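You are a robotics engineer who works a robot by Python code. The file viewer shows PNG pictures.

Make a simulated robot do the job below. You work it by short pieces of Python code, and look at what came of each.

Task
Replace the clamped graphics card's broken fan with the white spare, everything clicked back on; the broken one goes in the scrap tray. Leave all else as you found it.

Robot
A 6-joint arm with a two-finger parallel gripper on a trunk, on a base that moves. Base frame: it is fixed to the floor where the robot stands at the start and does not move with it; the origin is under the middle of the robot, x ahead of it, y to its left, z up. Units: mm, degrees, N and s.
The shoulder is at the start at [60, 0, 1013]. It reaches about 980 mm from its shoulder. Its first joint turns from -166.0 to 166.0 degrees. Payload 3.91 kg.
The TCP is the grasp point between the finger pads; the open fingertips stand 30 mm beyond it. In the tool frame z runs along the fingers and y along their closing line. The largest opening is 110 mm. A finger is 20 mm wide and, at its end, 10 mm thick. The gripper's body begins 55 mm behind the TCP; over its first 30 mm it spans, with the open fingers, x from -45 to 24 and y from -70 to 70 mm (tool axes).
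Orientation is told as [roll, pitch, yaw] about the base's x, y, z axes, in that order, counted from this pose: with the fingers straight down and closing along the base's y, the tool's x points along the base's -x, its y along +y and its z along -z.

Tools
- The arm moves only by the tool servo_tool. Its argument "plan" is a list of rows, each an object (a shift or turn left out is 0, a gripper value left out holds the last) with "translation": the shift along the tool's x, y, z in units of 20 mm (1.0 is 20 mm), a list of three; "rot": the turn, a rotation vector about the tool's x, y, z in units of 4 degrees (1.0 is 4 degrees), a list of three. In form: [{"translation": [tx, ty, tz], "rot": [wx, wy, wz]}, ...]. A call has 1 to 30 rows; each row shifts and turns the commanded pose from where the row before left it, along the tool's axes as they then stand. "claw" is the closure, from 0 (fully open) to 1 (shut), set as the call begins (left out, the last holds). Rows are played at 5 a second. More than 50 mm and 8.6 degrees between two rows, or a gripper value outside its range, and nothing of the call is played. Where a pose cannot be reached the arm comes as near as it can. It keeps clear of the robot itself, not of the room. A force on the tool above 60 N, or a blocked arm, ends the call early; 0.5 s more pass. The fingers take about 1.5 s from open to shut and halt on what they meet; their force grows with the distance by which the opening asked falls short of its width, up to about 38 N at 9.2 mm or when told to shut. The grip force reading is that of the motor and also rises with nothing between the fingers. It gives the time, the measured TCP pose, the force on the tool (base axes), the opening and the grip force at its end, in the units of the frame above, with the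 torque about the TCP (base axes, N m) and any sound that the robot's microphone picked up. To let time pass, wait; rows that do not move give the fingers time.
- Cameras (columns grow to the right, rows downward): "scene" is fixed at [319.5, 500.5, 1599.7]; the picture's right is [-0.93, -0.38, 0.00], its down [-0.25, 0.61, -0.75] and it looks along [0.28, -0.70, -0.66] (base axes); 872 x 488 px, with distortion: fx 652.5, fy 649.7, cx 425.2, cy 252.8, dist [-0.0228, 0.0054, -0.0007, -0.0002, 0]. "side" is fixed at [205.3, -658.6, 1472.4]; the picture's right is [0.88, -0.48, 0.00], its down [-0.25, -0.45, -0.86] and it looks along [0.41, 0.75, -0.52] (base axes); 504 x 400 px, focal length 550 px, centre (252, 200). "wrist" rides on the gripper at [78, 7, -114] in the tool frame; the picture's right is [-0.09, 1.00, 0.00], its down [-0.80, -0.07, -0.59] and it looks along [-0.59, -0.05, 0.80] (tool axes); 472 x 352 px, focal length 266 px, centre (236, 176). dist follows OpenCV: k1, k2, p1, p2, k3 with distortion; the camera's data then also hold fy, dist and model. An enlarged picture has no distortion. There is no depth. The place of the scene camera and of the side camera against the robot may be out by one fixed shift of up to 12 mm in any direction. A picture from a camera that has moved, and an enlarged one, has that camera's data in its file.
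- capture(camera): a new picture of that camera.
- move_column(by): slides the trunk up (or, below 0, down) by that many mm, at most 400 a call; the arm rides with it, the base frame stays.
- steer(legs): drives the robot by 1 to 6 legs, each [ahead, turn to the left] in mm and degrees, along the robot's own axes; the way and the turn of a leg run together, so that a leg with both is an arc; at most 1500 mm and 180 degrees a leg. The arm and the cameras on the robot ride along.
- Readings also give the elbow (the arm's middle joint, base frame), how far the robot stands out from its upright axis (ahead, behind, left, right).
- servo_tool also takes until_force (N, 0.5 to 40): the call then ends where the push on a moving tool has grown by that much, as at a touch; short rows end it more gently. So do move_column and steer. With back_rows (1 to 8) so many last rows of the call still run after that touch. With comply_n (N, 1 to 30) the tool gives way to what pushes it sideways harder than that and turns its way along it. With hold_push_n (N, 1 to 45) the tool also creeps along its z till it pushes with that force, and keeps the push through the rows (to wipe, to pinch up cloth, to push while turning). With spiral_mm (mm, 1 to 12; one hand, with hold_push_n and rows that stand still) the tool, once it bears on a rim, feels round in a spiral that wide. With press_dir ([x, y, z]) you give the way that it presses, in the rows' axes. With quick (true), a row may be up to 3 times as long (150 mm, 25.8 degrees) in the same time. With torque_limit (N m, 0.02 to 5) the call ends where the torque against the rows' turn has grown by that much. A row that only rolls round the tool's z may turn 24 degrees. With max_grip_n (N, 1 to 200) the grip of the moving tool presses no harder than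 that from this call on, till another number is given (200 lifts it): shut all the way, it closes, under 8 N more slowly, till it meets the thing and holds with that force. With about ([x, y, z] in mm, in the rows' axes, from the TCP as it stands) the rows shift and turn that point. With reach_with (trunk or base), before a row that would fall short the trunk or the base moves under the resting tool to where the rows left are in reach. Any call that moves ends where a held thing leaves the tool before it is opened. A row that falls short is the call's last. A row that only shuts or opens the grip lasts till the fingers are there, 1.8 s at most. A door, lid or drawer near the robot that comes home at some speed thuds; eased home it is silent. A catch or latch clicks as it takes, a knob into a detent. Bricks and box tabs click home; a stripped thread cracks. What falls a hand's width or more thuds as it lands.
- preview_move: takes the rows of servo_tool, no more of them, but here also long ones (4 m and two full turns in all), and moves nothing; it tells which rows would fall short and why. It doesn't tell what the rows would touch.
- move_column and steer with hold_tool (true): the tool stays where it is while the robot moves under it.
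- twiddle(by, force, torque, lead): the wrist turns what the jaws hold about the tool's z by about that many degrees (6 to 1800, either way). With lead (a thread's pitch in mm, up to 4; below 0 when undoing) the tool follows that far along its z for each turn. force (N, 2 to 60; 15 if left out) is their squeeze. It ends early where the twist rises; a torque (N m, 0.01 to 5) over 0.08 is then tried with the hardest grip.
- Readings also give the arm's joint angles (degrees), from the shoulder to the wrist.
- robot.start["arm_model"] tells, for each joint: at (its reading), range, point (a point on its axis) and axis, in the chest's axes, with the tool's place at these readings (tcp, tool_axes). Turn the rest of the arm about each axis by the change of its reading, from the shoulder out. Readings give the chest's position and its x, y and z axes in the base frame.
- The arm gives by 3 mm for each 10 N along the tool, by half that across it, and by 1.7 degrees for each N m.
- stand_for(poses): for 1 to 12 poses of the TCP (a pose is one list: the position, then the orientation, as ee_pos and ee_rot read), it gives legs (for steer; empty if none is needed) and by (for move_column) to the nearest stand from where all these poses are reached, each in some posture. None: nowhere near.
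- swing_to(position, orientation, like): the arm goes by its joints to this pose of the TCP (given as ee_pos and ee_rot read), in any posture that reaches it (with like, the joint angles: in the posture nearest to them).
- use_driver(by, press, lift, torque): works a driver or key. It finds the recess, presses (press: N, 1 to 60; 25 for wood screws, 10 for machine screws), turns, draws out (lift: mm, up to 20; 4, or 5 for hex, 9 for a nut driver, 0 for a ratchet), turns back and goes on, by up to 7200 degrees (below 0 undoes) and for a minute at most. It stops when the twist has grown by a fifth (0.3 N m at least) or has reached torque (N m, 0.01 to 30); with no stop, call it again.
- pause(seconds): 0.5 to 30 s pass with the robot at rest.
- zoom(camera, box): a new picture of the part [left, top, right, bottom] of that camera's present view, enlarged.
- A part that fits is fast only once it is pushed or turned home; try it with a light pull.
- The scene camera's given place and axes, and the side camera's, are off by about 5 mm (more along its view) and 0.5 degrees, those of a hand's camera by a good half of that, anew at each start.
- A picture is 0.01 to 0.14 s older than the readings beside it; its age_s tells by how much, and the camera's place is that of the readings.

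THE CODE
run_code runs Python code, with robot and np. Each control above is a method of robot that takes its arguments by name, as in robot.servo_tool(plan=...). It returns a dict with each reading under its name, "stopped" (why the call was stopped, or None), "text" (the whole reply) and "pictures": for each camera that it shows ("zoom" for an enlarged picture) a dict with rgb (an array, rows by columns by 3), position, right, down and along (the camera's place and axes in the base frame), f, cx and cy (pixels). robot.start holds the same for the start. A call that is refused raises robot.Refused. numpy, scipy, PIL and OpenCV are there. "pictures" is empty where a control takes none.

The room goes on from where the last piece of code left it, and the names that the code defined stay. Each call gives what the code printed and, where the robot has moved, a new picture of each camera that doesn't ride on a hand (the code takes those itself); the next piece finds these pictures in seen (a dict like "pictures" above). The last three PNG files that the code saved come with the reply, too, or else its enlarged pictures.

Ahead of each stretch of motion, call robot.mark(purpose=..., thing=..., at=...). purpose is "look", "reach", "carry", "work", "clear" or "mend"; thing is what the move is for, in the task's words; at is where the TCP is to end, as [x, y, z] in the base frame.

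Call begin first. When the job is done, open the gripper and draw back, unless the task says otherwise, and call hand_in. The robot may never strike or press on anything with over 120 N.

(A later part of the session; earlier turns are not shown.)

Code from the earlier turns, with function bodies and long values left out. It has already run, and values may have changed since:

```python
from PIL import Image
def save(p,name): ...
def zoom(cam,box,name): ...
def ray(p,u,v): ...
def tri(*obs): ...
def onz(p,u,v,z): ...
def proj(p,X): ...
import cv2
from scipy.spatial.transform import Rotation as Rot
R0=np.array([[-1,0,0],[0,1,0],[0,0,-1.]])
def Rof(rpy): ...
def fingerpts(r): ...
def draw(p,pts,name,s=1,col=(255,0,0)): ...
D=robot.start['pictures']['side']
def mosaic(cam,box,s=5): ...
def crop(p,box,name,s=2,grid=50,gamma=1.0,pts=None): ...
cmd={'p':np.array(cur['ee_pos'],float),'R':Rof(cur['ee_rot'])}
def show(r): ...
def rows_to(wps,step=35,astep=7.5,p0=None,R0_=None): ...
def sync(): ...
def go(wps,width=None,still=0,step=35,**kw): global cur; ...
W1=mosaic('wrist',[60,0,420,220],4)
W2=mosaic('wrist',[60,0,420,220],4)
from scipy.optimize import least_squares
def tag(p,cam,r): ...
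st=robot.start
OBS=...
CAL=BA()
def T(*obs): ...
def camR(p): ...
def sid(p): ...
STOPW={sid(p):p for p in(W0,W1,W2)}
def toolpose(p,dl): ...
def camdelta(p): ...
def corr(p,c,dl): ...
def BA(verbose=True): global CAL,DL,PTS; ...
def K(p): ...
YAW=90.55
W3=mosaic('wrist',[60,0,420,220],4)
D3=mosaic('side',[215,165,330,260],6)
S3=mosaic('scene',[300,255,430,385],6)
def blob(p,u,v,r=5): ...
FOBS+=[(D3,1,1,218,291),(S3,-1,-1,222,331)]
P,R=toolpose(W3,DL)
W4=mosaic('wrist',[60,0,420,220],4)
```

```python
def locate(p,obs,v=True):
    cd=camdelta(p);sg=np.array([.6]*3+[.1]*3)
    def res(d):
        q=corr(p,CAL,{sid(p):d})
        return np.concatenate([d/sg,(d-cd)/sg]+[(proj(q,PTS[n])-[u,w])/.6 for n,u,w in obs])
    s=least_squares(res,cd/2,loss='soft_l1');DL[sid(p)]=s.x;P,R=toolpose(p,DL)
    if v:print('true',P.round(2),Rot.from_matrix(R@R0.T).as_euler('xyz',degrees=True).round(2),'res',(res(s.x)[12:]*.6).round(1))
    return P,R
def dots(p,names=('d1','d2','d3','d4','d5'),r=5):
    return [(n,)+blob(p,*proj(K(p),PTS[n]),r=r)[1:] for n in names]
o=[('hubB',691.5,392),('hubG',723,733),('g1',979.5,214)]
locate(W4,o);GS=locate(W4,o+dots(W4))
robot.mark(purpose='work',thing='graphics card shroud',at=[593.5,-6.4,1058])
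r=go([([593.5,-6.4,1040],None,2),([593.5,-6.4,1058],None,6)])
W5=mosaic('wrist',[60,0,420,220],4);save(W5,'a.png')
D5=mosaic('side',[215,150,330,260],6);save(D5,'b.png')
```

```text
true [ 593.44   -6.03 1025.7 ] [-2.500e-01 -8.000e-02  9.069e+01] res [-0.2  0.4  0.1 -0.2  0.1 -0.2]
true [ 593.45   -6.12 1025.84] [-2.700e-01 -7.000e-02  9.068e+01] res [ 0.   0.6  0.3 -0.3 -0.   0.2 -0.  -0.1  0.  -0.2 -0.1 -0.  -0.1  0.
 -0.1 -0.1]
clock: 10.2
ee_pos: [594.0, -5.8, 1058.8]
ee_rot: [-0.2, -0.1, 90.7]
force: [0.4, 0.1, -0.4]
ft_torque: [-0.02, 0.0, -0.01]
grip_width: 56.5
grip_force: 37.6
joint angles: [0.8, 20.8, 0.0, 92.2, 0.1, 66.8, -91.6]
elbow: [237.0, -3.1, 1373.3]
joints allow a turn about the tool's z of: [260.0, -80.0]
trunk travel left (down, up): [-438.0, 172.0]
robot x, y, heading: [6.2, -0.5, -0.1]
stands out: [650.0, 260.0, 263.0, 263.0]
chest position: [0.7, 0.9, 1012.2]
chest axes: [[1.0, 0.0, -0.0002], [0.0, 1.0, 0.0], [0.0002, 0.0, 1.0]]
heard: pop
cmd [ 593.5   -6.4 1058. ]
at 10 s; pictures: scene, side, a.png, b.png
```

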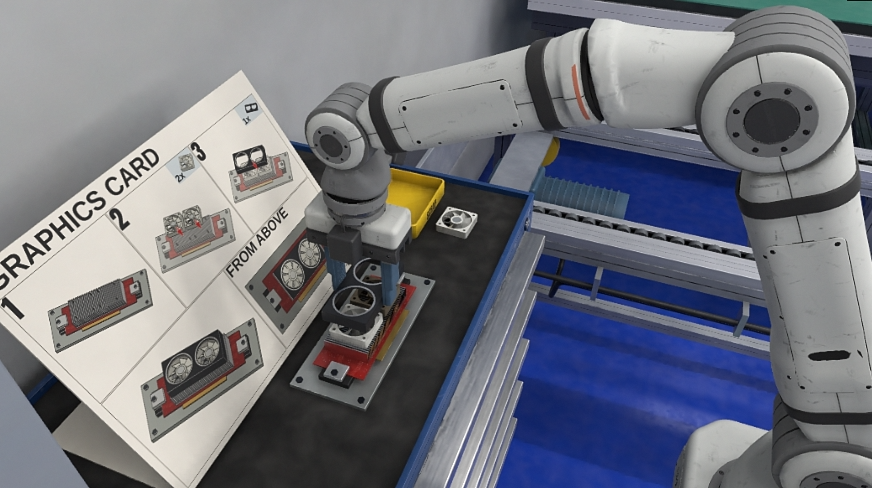

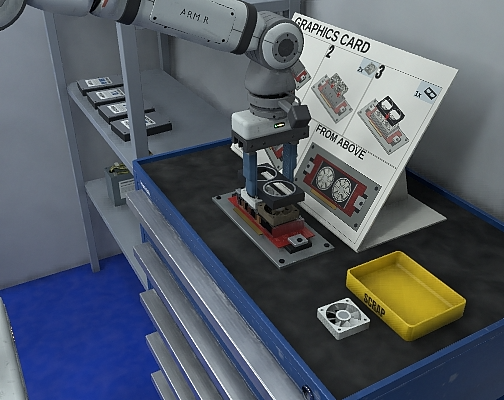

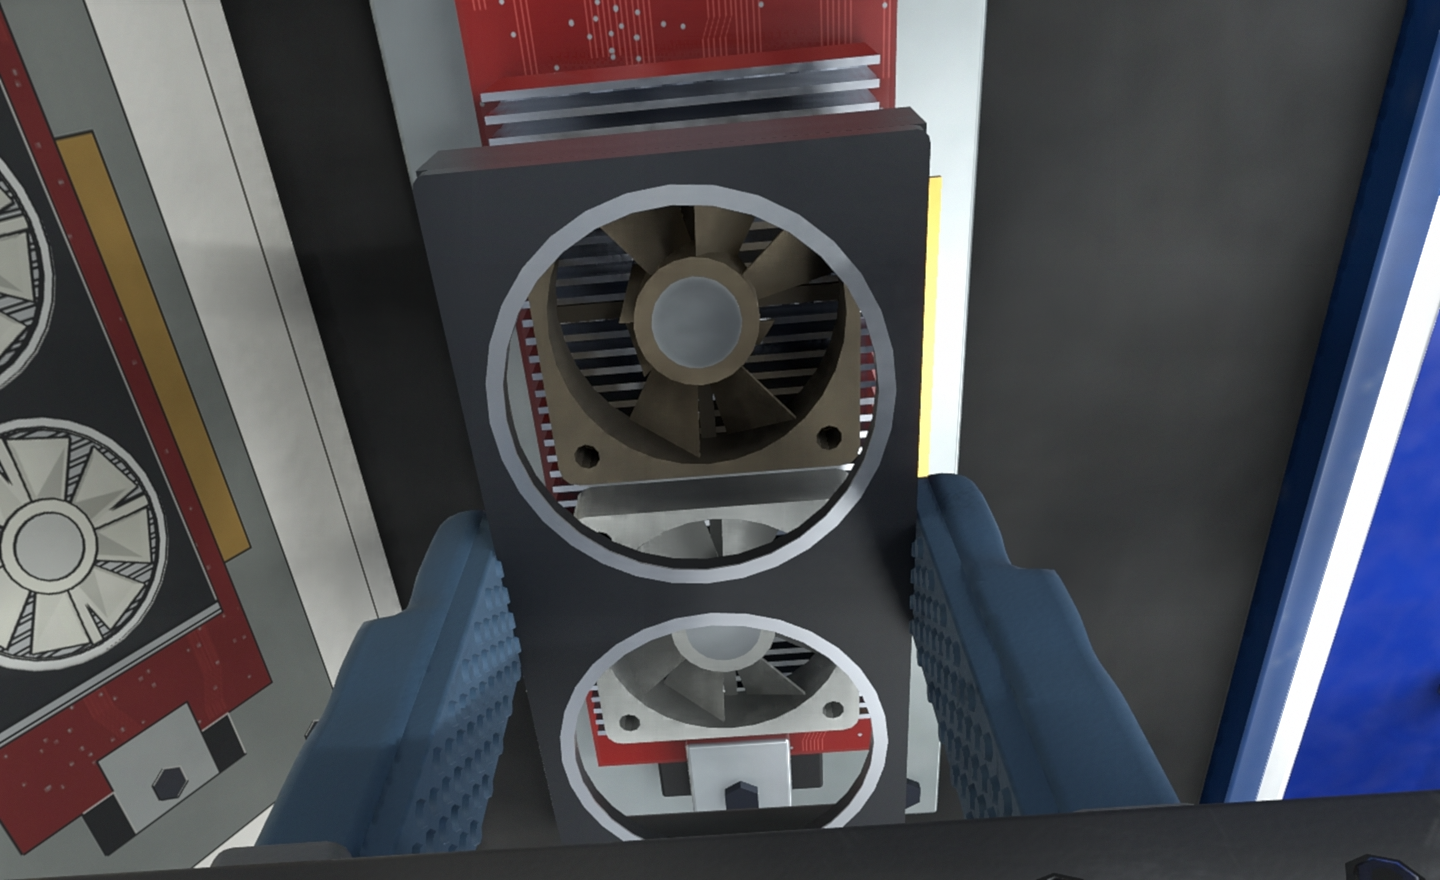

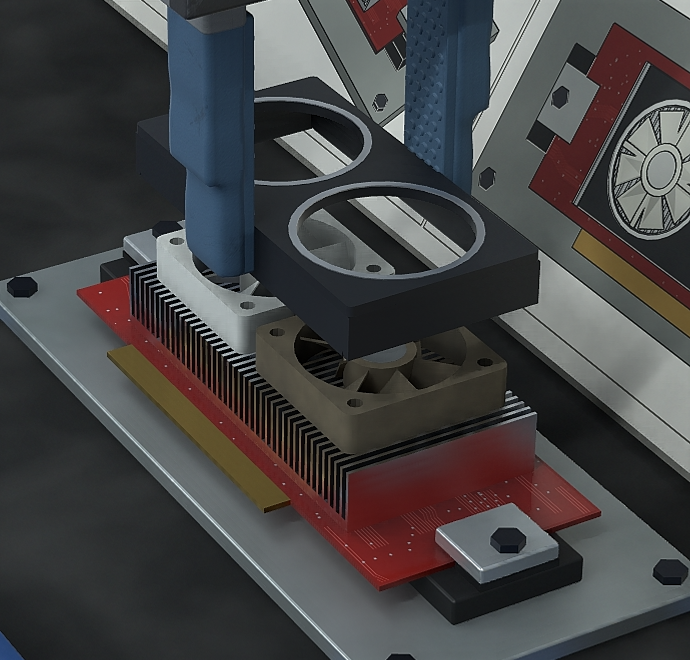

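```python
o=[('hubB',696.5,323),('g1',941,177)];locate(W5,o);locate(W5,o+dots(W5))
print('holes',[onz(K(W5),u,v,1005).round(2) for u,v in[(587,457),(828.5,438),(629.5,722),(833,710)]])
tag(D,'side',st);print(proj(K(D),[[575,190,960],[575,260,960]]))
robot.mark(purpose='carry',thing='graphics card shroud',at=[578,188,992.5])
r=go([([591,40,1061],None,24),([581,150,1058],None,38),([578,180,1042],None,35),([578,188,1018],None,25),([578,188,999],None,10)])
r=go([([578,188,989],None,1.5)],until_force=3)
W6=mosaic('wrist',[60,0,420,220],4);save(W6,'a.png')
```

```text
true [ 593.76   -7.25 1058.17] [-2.000e-01 -8.000e-02  9.069e+01] res [ 0.  0.  0. -0.]
true [ 593.78   -7.29 1058.34] [-2.100e-01 -8.000e-02  9.069e+01] res [ 0.3 -0.1  0.   0.  -0.1 -0.  -0.1 -0.1  0.1  0.1 -0.   0.1 -0.  -0. ]
holes [array([ 613.73,  -13.96, 1005.  ]), array([ 573.7 ,  -14.34, 1005.  ]), array([ 613.17,   41.91, 1005.  ]), array([ 573.09,   41.84, 1005.  ])]
[[209.36662343 176.58859197]
 [194.7621292  162.09487575]]
clock: 12.7
ee_pos: [580.1, 188.4, 999.5]
ee_rot: [-0.2, -0.1, 90.7]
force: [0.0, 0.4, -1.0]
ft_torque: [0.02, -0.03, -0.01]
grip_width: 56.5
grip_force: 37.4
joint angles: [-19.9, 26.3, 0.0, 93.3, 0.0, 60.1, -70.8]
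elbow: [262.0, 70.4, 1356.6]
joints allow a turn about the tool's z of: [240.0, -100.0]
trunk travel left (down, up): [-438.0, 172.0]
robot x, y, heading: [6.2, -0.5, -0.1]
stands out: [636.0, 260.0, 263.0, 263.0]
chest position: [0.6, 0.9, 1012.2]
chest axes: [[1.0, 0.0, -0.0001], [0.0, 1.0, 0.0], [0.0001, 0.0, 1.0]]
cmd [578. 188. 999.]
clock: 14.8
ee_pos: [580.8, 187.8, 991.4]
ee_rot: [-0.3, -0.1, 90.7]
force: [0.0, -0.2, 0.9]
ft_torque: [0.04, -0.02, -0.03]
grip_width: 56.5
grip_force: 38.0
joint angles: [-19.9, 26.7, 0.0, 93.9, 0.0, 59.0, -70.8]
elbow: [262.6, 71.3, 1351.3]
joints allow a turn about the tool's z of: [240.0, -100.0]
trunk travel left (down, up): [-438.0, 172.0]
robot x, y, heading: [6.2, -0.5, -0.1]
stands out: [636.0, 260.0, 263.0, 263.0]
chest position: [0.6, 0.9, 1012.2]
chest axes: [[1.0, 0.0, -0.0001], [0.0, 1.0, 0.0], [0.0001, 0.0, 1.0]]
stopped in row 7: the force on the tool changed by as much as was asked; the commanded pose now lies on the row's line, as far along as the tool got
cmd [578. 188. 989.]
at 15 s; pictures: scene, side, a.png
```

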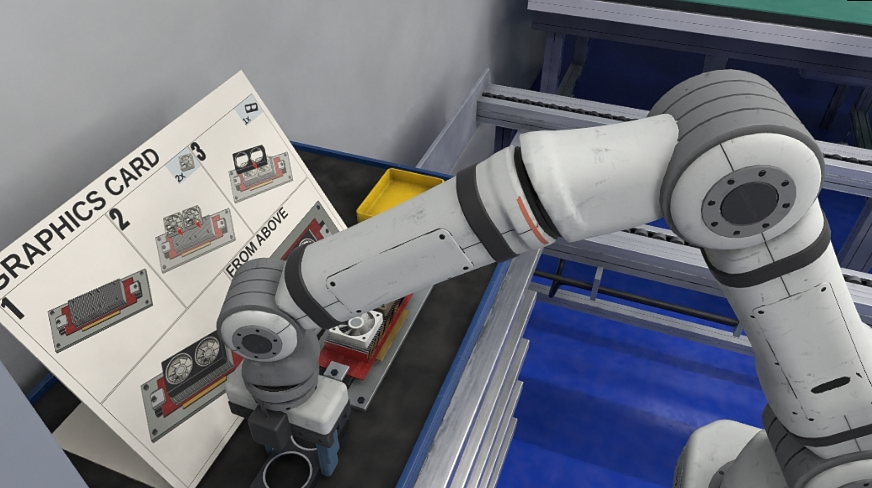

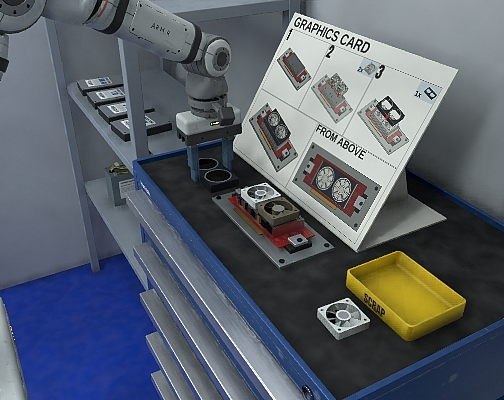

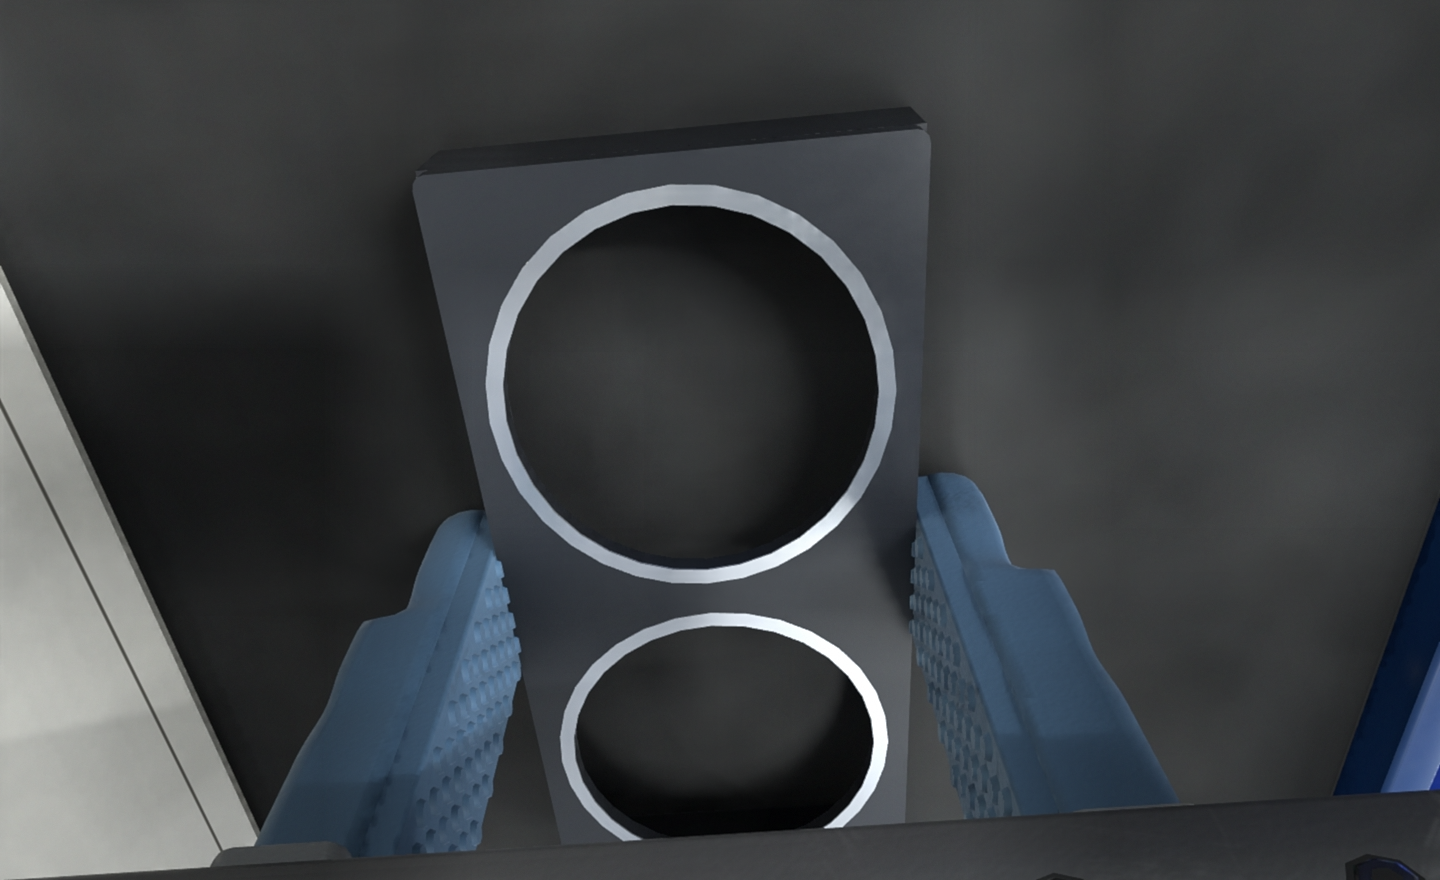

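```python
print(camdelta(W6));cmd['p'][2]=991.3;PARK=cmd['p'].copy()
robot.mark(purpose='clear',thing='graphics card shroud',at=[578,188,1025])
r=go([],width=72,still=2)
robot.mark(purpose='reach',thing='broken fan',at=[593.8,-34.4,1025.5])
r=go([([578,188,1025],None,17),([580,165,1052],None,36),([592,-10,1058],None,40),([593.7,-34.2,1048],None,15)],still=1)
W7=mosaic('wrist',[60,0,420,220],4);save(W7,'a.png')
```

```text
[-0.56364671  0.28501721  0.17486659  0.08932406 -0.03862041 -0.14011045]
clock: 15.8
ee_pos: [580.7, 187.7, 991.6]
ee_rot: [-0.3, -0.1, 90.4]
force: [-0.3, -0.2, 0.2]
mean force: [-0.06, 0.04, 0.26]
ft_torque: [0.01, 0.01, -0.04]
grip_width: 72.4
grip_force: 0.0
joint angles: [-19.9, 26.7, 0.0, 93.9, 0.0, 59.0, -70.5]
elbow: [262.6, 71.3, 1351.3]
joints allow a turn about the tool's z of: [240.0, -100.0]
trunk travel left (down, up): [-438.0, 172.0]
robot x, y, heading: [6.2, -0.5, -0.1]
stands out: [635.0, 260.0, 263.0, 263.0]
chest position: [0.6, 0.9, 1012.2]
chest axes: [[1.0, 0.0, -0.0001], [0.0, 1.0, 0.0], [0.0001, 0.0, 1.0]]
cmd [578.  188.  991.3]
clock: 18.4
ee_pos: [593.9, -34.5, 1049.0]
ee_rot: [-0.2, -0.1, 90.4]
force: [0.3, 0.0, -0.1]
ft_torque: [-0.01, -0.01, 0.01]
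grip_width: 72.4
grip_force: 0.1
joint angles: [3.8, 21.3, 0.0, 93.0, 0.2, 65.4, -94.3]
elbow: [240.4, -15.0, 1372.3]
joints allow a turn about the tool's z of: [260.0, -70.0]
trunk travel left (down, up): [-438.0, 172.0]
robot x, y, heading: [6.2, -0.5, -0.1]
stands out: [649.0, 260.0, 263.0, 263.0]
chest position: [0.7, 0.8, 1012.2]
chest axes: [[1.0, 0.0, -0.0002], [0.0, 1.0, 0.0001], [0.0002, -0.0001, 1.0]]
cmd [ 593.7  -34.2 1048. ]
at 18 s; pictures: scene, side, a.png
```

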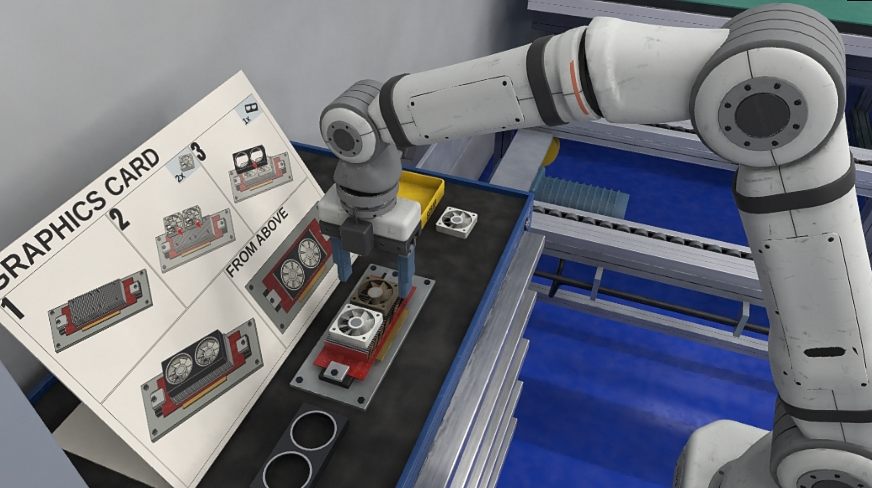

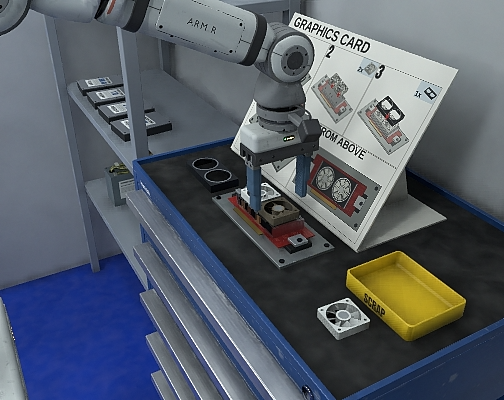

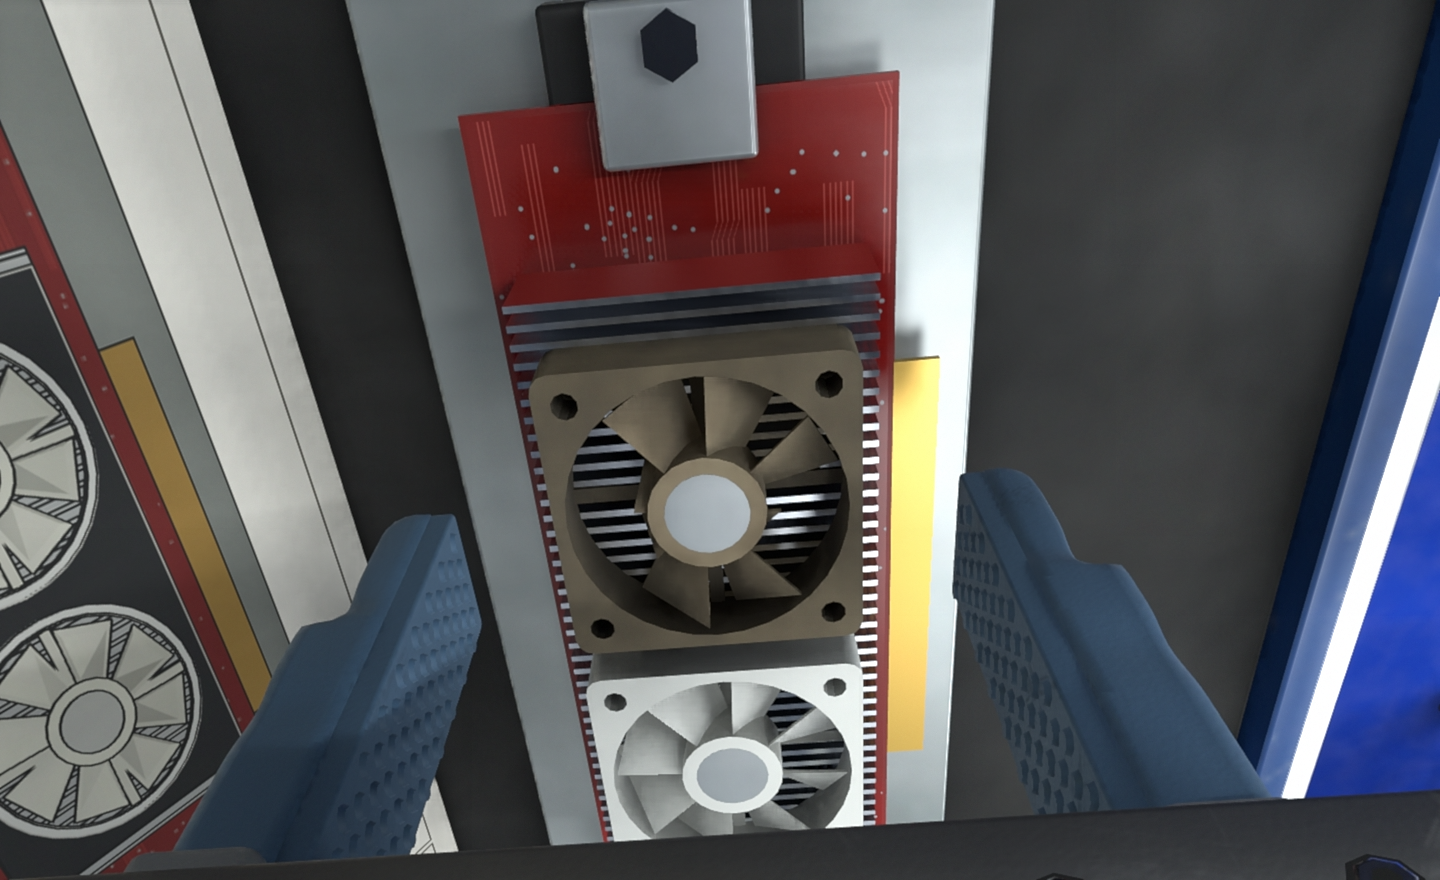

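```python
o=[('hubB',707.3,514.3),('hubG',732.3,775.5),('g1',939.5,357.5),('g2',923,750),('pcb',899,71.5)];locate(W7,o);P,R=locate(W7,o+dots(W7))
H=np.array([onz(K(W7),u,v,1004.9) for u,v in[(564,406.5),(828.7,384),(833.3,611.5),(602.3,628.5)]]);print(H.round(2),H.mean(0))
def yawof(H):
    a=(H[0]-H[1]+H[3]-H[2]);b=(H[2]-H[1]+H[3]-H[0]);return np.degrees(np.arctan2(a[1],a[0])),np.degrees(np.arctan2(-b[0],b[1])),np.linalg.norm(a)/2,np.linalg.norm(b)/2
print(yawof(H));HB=H
for n,(u,v) in dict(e1=(556,169),e2=(801,152),e3=(885,153),e4=(885,210),e5=(767,210),e6=(520,209),e7=(836,153)).items():
    PTS[n]=onz(K(W7),*blob(W7,u,v)[1:],975.2)
PTS['gh1']=onz(K(W7),615.3,702,1004.9);PTS['gh2']=onz(K(W7),834.7,686.5,1004.9)
ALLD=('d1','d3','d4','d5','e1','e2','e3','e4','e5','e6','e7')
cmd['p']=P.copy();cmd['R']=R.copy()
c=H.mean(0)
r=go([([c[0],c[1],1025.3],[0,0,YAW],8)],width=64,still=1)
W8=mosaic('wrist',[60,0,420,220],4);save(W8,'a.png')
locate(W8,dots(W8,('e1','e6','d1','e4'),r=11));locate(W8,dots(W8,ALLD))
```

```text
true [ 593.37  -34.73 1048.38] [-0.25 -0.12 90.4 ] res [-0.  -0.3  0.2  0.4  0.1  0.5  0.1 -0.6 -0.2 -0.1]
true [ 593.37  -34.73 1048.42] [-0.26 -0.12 90.4 ] res [ 0.  -0.4  0.2  0.3  0.1  0.5  0.1 -0.6 -0.1 -0.  -0.2  0.1 -0.1 -0.1
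  0.2  0.   0.  -0.  -0.1  0. ]
[[ 614.11  -54.03 1004.9 ]
 [ 574.04  -54.38 1004.9 ]
 [ 573.64  -14.29 1004.9 ]
 [ 613.78  -13.93 1004.9 ]] [ 593.8916277   -34.15793711 1004.9       ]
(np.float64(0.5078961238933842), np.float64(0.5234457240386945), np.float64(40.105533111841275), np.float64(40.09733177311904))
clock: 19.3
ee_pos: [595.0, -34.6, 1026.1]
ee_rot: [-0.2, -0.1, 90.4]
force: [0.6, 0.6, -0.1]
ft_torque: [0.0, -0.03, 0.03]
grip_width: 64.5
grip_force: 0.0
joint angles: [3.7, 22.5, 0.0, 94.9, 0.2, 62.4, -94.2]
elbow: [248.7, -12.1, 1369.4]
joints allow a turn about the tool's z of: [260.0, -70.0]
trunk travel left (down, up): [-438.0, 172.0]
robot x, y, heading: [6.2, -0.5, -0.1]
stands out: [650.0, 260.0, 263.0, 263.0]
chest position: [0.7, 0.9, 1012.2]
chest axes: [[1.0, 0.0, -0.0002], [0.0, 1.0, 0.0], [0.0002, 0.0, 1.0]]
cmd [ 593.89  -34.16 1025.3 ]
true [ 594.58  -32.96 1020.91] [-0.22 -0.15 90.48] res [  1.1  -0.6   0.    0.7   0.2   1.7 -13.8  -6.9]
true [ 594.74  -32.54 1019.74] [-0.23 -0.16 90.46] res [-0.6  0.8  6.6  0.6  5.8  0.5  1.8  0.4  0.6 -2.2 -0.7  5.1 -3.1 -2.
 -4.6 -4.6  9.6 -0.3 -0.9 -0.5 -0.1  0.2]
at 19 s; pictures: scene, side, a.png
```

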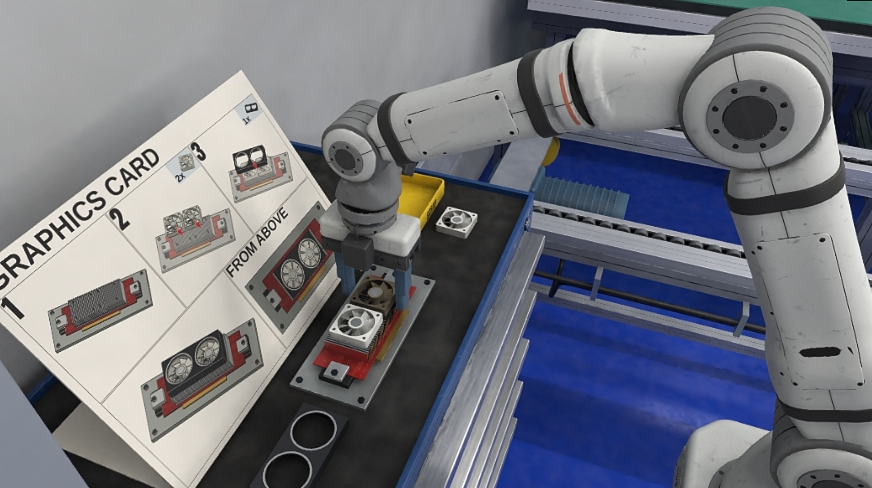

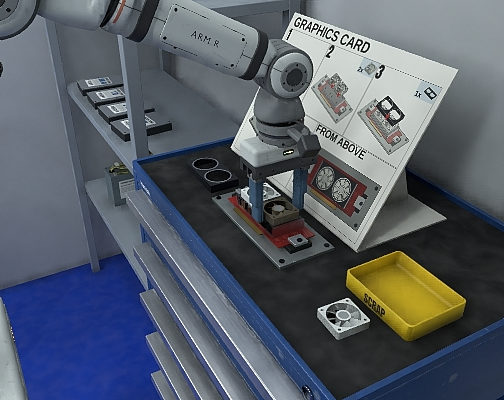

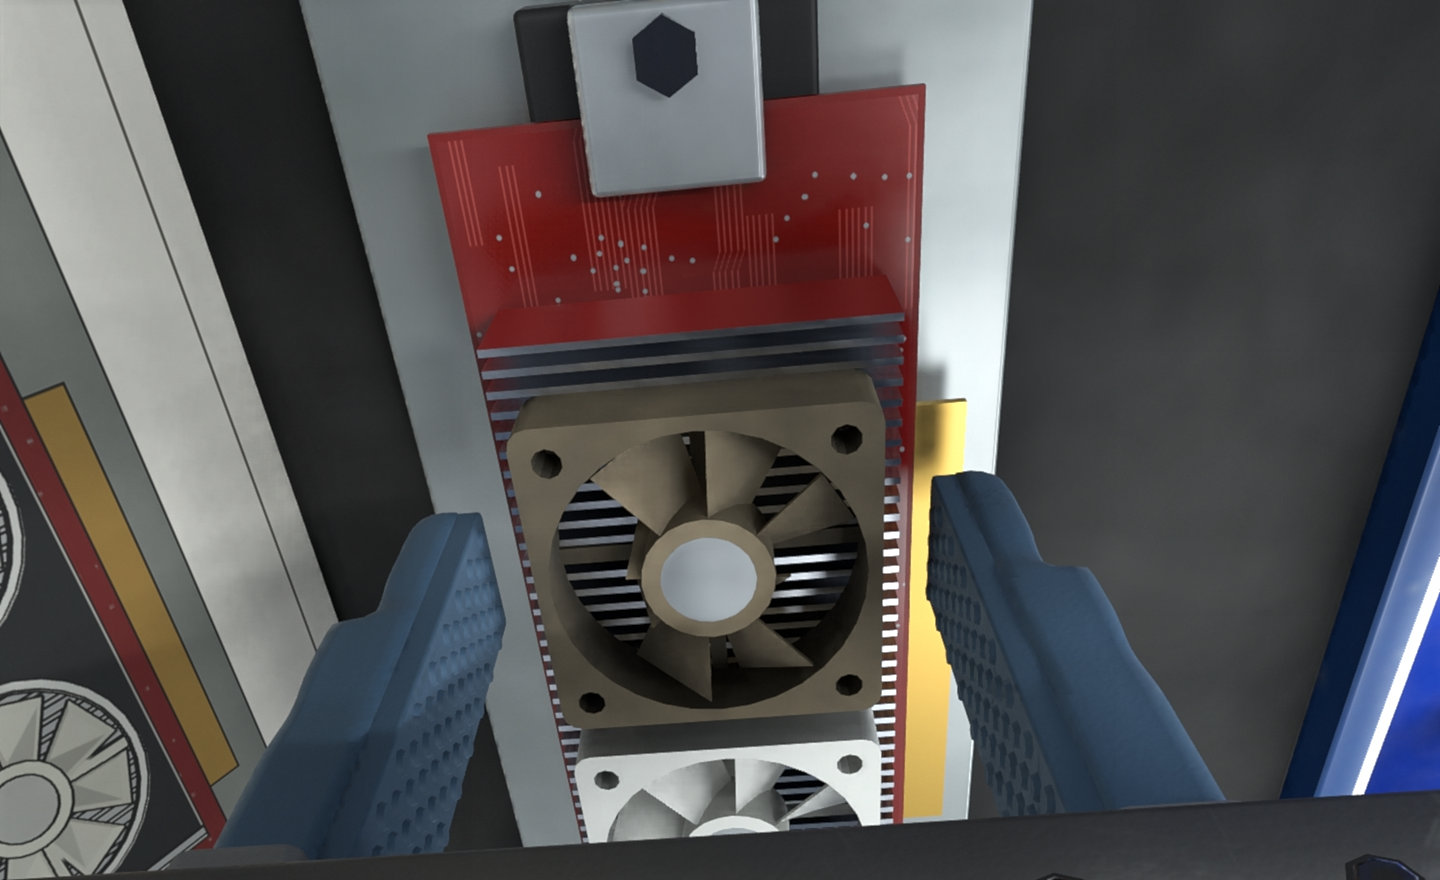

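```python
for i in range(4):PTS['H%d'%i]=HB[i]
o=[('H0',546,464),('H1',847,439),('H2',849,684.5),('H3',592,703),('gh1',606.5,780),('gh2',849.5,764),('g1',965.5,400)]
locate(W8,o);P,R=locate(W8,o+dots(W8,ALLD))
if 1024.2<P[2]<1026.5 and abs(P[0]-c[0])<.8:
    r=go([],width=38,still=4)
    W9=mosaic('wrist',[60,0,420,220],4);save(W9,'a.png');DL[sid(W9)]=np.concatenate([P-W9['ee_pos'],np.zeros(3)]);GF=locate(W9,dots(W9,ALLD))
    robot.mark(purpose='work',thing='broken fan',at=[593.9,-34.2,1052])
    r=go([([c[0],c[1],1037],None,2),([c[0],c[1],1052],None,5)])
    W10=mosaic('wrist',[60,0,420,220],4);save(W10,'b.png')
    D10=mosaic('side',[215,150,330,260],6);save(D10,'c.png')
```

```text
true [ 593.69  -33.82 1025.56] [-0.16 -0.14 90.39] res [ 0.3 -0.1 -0.7 -0.  -0.   0.  -0.4 -0.2  0.1  0.1  0.2 -0.4  0.9  0.8]
true [ 593.7   -33.85 1025.64] [-0.18 -0.12 90.41] res [ 0.7 -0.2 -0.5  0.  -0.  -0.  -0.3 -0.4  0.2 -0.1  0.2 -0.4  1.1  1.
 -0.3  0.1  0.1  0.1 -0.   0.1 -0.2  0.1 -0.2 -0.   0.1  0.   0.2  0.1
 -0.1  0.  -0.  -0.1 -0.1  0.   0.2 -0. ]
clock: 20.7
ee_pos: [595.3, -34.5, 1025.6]
ee_rot: [0.3, 0.2, 90.5]
force: [-1.3, -0.6, 0.3]
mean force: [-0.65, 0.07, 0.06]
ft_torque: [0.01, 0.02, 0.02]
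grip_width: 49.1
grip_force: 37.8
joint angles: [3.6, 22.8, 0.0, 94.5, -0.1, 63.0, -94.0]
elbow: [248.9, -13.1, 1365.5]
joints allow a turn about the tool's z of: [260.0, -70.0]
trunk travel left (down, up): [-438.0, 172.0]
robot x, y, heading: [6.2, -0.5, -0.1]
stands out: [651.0, 260.0, 263.0, 263.0]
chest position: [0.7, 0.9, 1012.2]
chest axes: [[1.0, 0.0, -0.0002], [0.0, 1.0, 0.0], [0.0002, 0.0, 1.0]]
cmd [ 593.89  -34.16 1025.3 ]
true [ 593.93  -33.77 1025.33] [2.700e-01 9.000e-02 9.039e+01] res [ 0.  -0.   0.2 -0.1  0.   0.1 -0.   0.   0.1 -0.  -0.   0.1 -0.   0.1
 -0.3 -0.1 -0.1 -0.1  0.2 -0.1 -0.   0. ]
clock: 22.9
ee_pos: [593.5, -34.0, 1052.9]
ee_rot: [0.2, 0.2, 90.5]
force: [-0.2, -1.1, -1.2]
ft_torque: [0.01, 0.02, 0.03]
grip_width: 49.1
grip_force: 38.3
joint angles: [3.5, 21.5, 0.0, 92.1, -0.1, 66.6, -93.9]
elbow: [241.3, -11.7, 1372.7]
joints allow a turn about the tool's z of: [260.0, -70.0]
trunk travel left (down, up): [-438.0, 172.0]
robot x, y, heading: [6.2, -0.5, -0.1]
stands out: [651.0, 260.0, 263.0, 263.0]
chest position: [0.5, 1.0, 1012.2]
chest axes: [[1.0, 0.0001, 0.0], [-0.0001, 1.0, -0.0001], [0.0, 0.0001, 1.0]]
heard: pop
cmd [ 593.89  -34.16 1052.  ]
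at 23 s; pictures: scene, side, a.png, b.png, c.png
```

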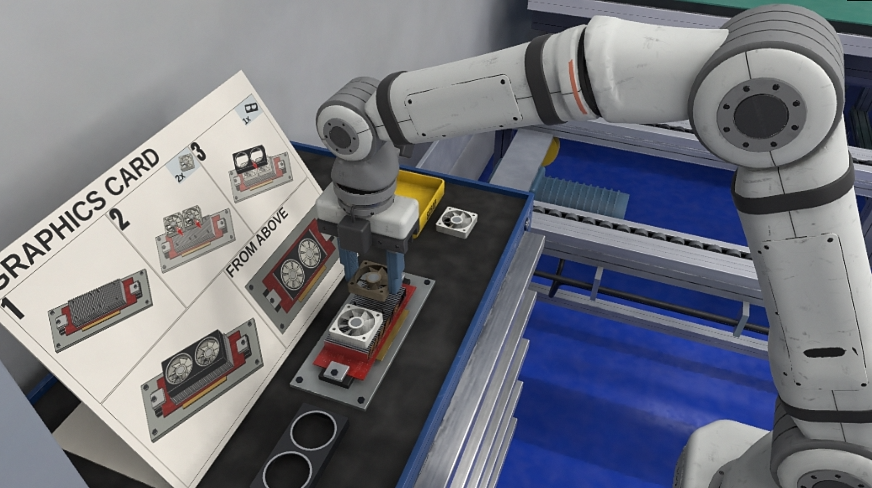

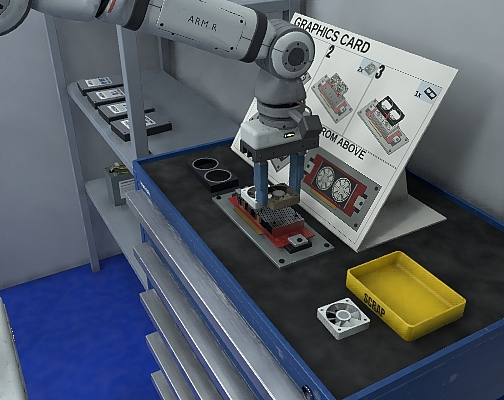

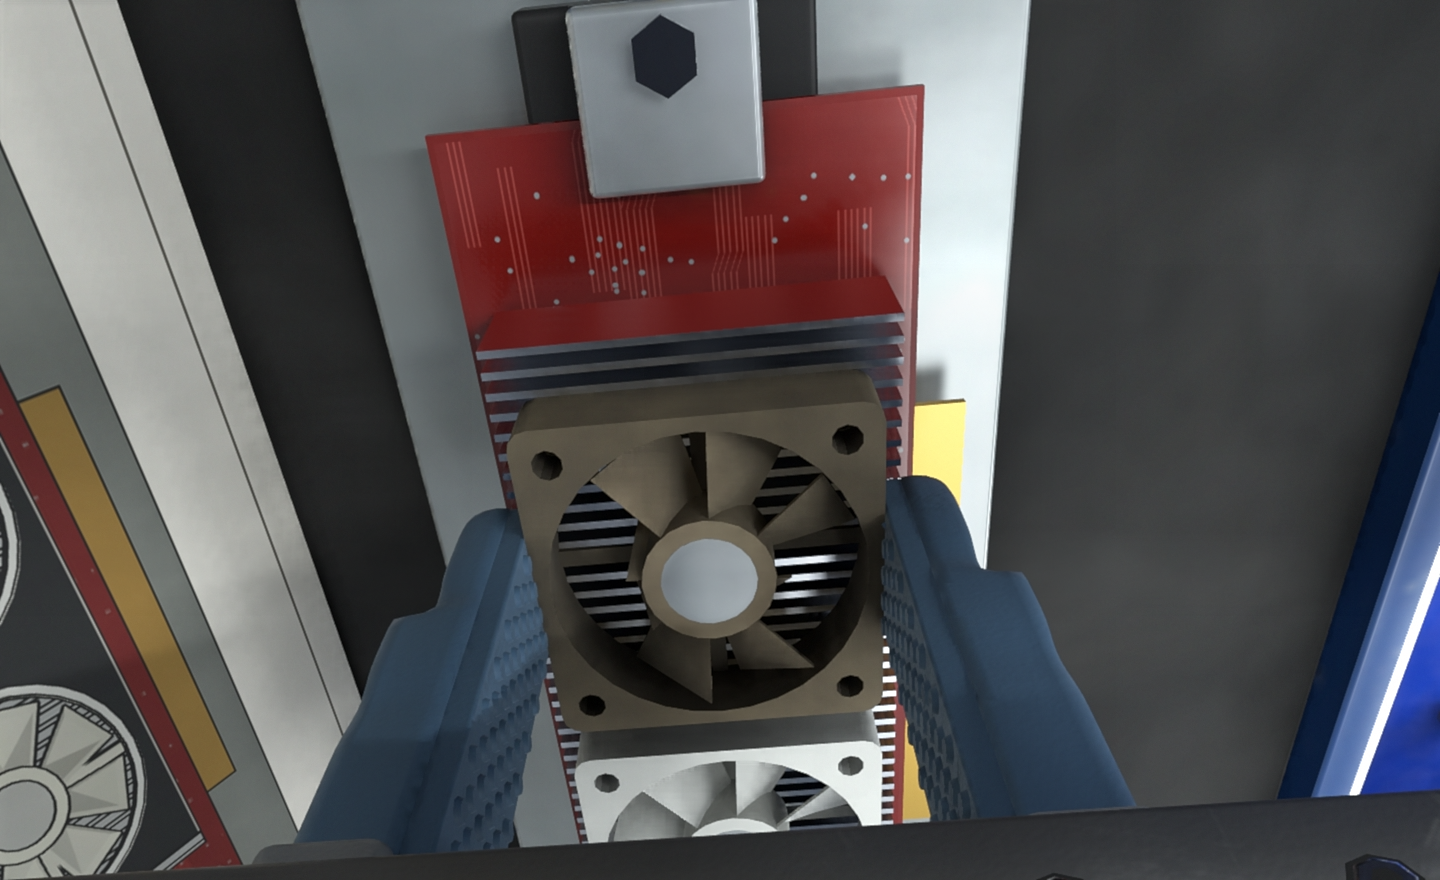

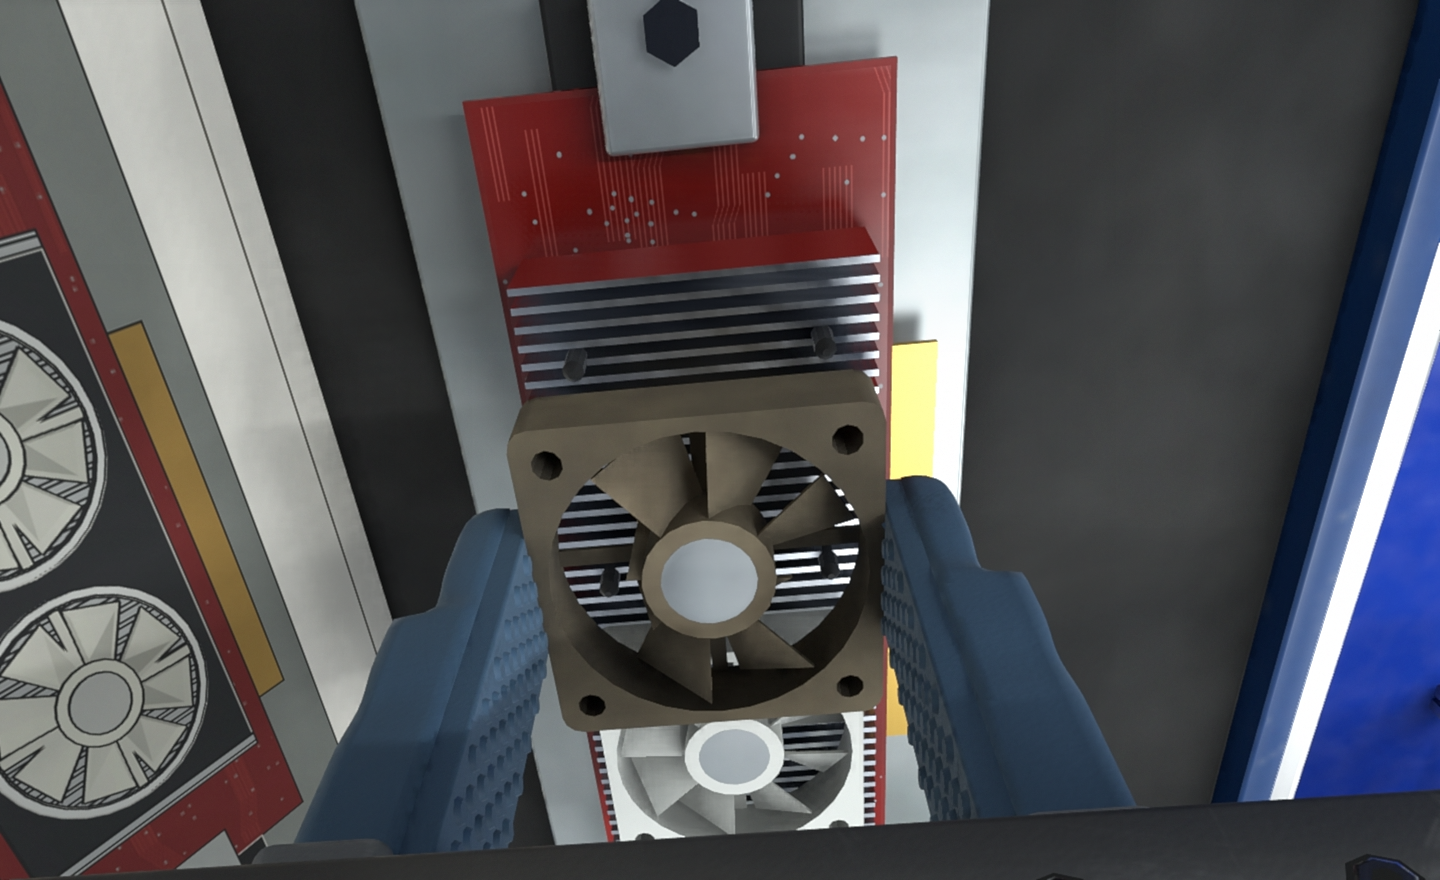

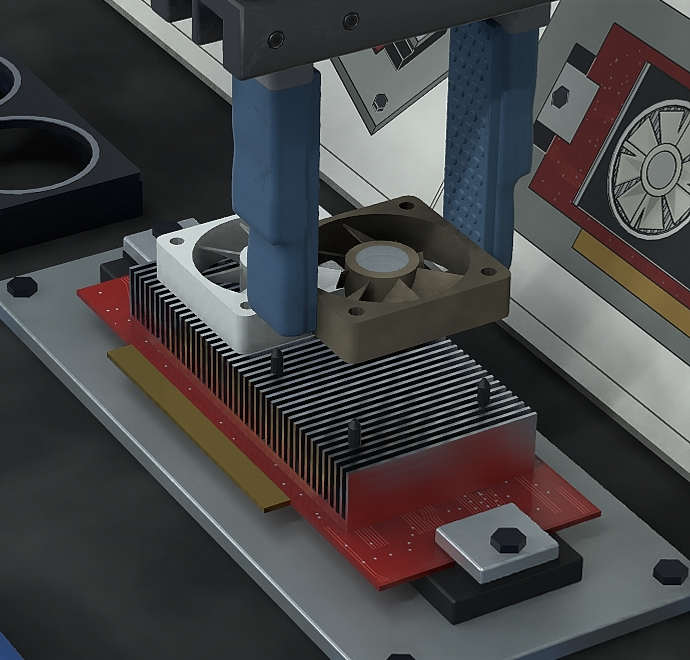

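```python
ST=mosaic('scene',[345,158,490,248],6);DT=mosaic('side',[305,240,475,350],6)
save(ST,'a.png');save(DT,'b.png')
def ortho(p,z,x0,x1,y0,y1,s=4):
    q=K(p);xs=np.arange(x0,x1,1/s);ys=np.arange(y1,y0,-1/s);X,Y=np.meshgrid(xs,ys)
    uv=proj(q,np.stack([X,Y,np.full_like(X,z)],-1)).astype(np.float32)
    return cv2.remap(p['rgb'],uv[...,0],uv[...,1],cv2.INTER_LINEAR)
a=ortho(ST,986,520,730,-340,-180);b=ortho(DT,986,520,730,-340,-180)
Image.fromarray((a//2+b//2)).save('c.png')
# finger profile in tool frame from wrist picture (near face x=+9)
def intool(p,u,v,ax,val):
    q=K(p);P,R=toolpose(p,DL);o,d=ray(q,u,v);o=R.T@(o-P);d=R.T@d;return o+d*(val-o[ax])/d[ax]
for uv in[(466,520),(438,605),(393,619),(350,740),(950,490),(982,570),(1022,573),(1070,690)]:print(intool(W10,*uv,0,8).round(1))
```

```text
[  8.  -35.9  31.3]
[  8.  -35.2   6.9]
[  8.  -40.5   4.2]
[  8.  -39.4 -21. ]
[ 8.  35.5 28.5]
[ 8.  35.3  5.3]
[ 8.  39.9  3.8]
[  8.   39.1 -21.1]
at 23 s; pictures: a.png, b.png, c.png
```

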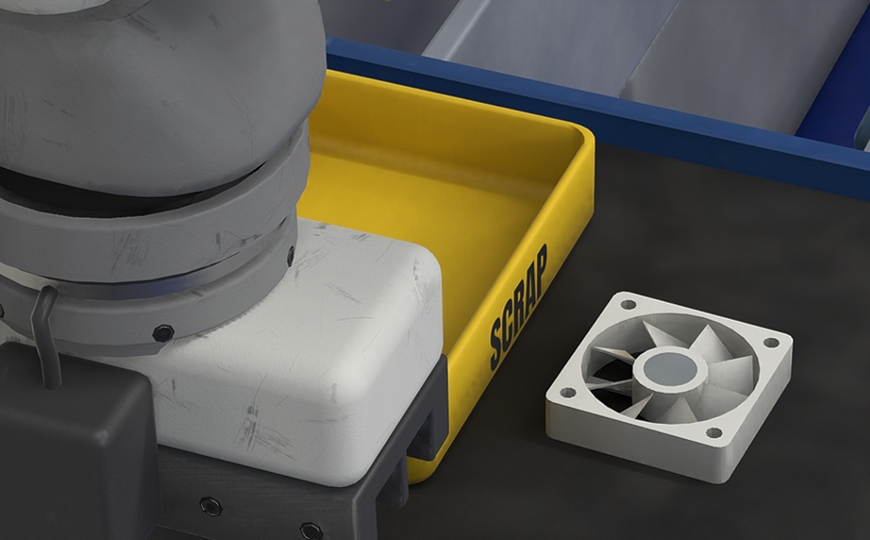

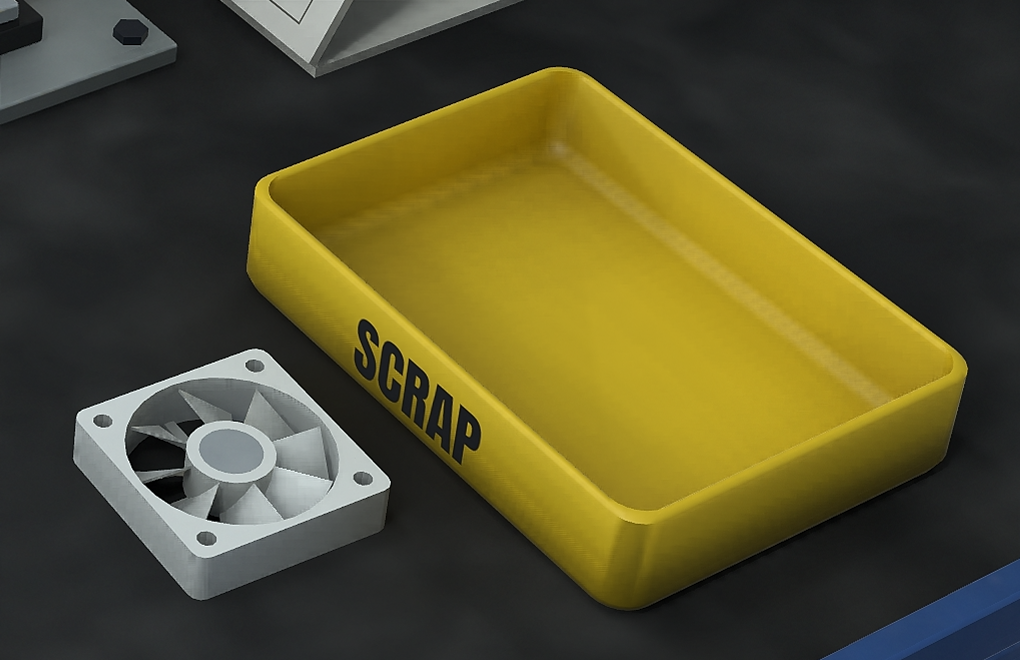

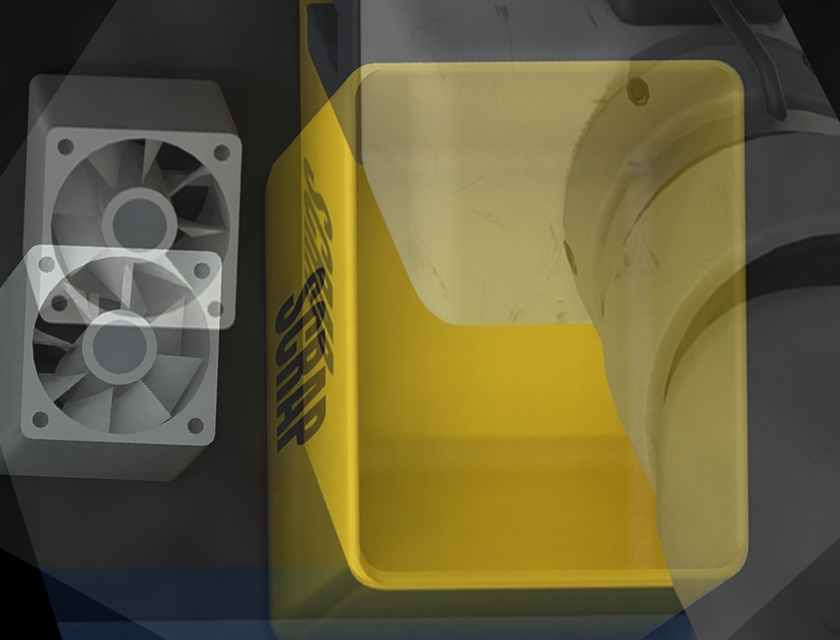

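```python
robot.mark(purpose='carry',thing='broken fan',at=[656.5,-260,994])
r=go([([602,-75,1056],[0,0,90.4],22),([648,-228,1052],[0,0,89],40),([656.5,-258,1036],[0,0,88.5],20)])
W11=mosaic('wrist',[0,0,472,220],3);save(W11,'a.png')
print([onz(K(W11),u,v,986).round(1) for u,v in[(708,100)]])
Image.fromarray(ortho(W11,986,520,730,-340,-180)).save('b.png')
```

```text
clock: 24.9
ee_pos: [656.8, -255.8, 1035.9]
ee_rot: [0.3, 0.3, 88.6]
force: [-0.2, -0.5, 0.0]
ft_torque: [-0.02, 0.01, 0.0]
grip_width: 49.1
grip_force: 37.6
joint angles: [23.2, 39.2, 0.0, 65.5, -0.3, 75.4, -111.8]
elbow: [318.7, -113.4, 1296.8]
joints allow a turn about the tool's z of: [280.0, -60.0]
trunk travel left (down, up): [-438.0, 172.0]
robot x, y, heading: [6.2, -0.5, -0.1]
stands out: [713.0, 260.0, 263.0, 360.0]
chest position: [0.8, 1.0, 1012.2]
chest axes: [[1.0, 0.0001, -0.0003], [-0.0001, 1.0, -0.0001], [0.0003, 0.0001, 1.0]]
cmd [ 656.5 -258.  1036. ]
[array([ 650.9, -309. ,  986. ])]
at 25 s; pictures: scene, side, a.png, b.png
```

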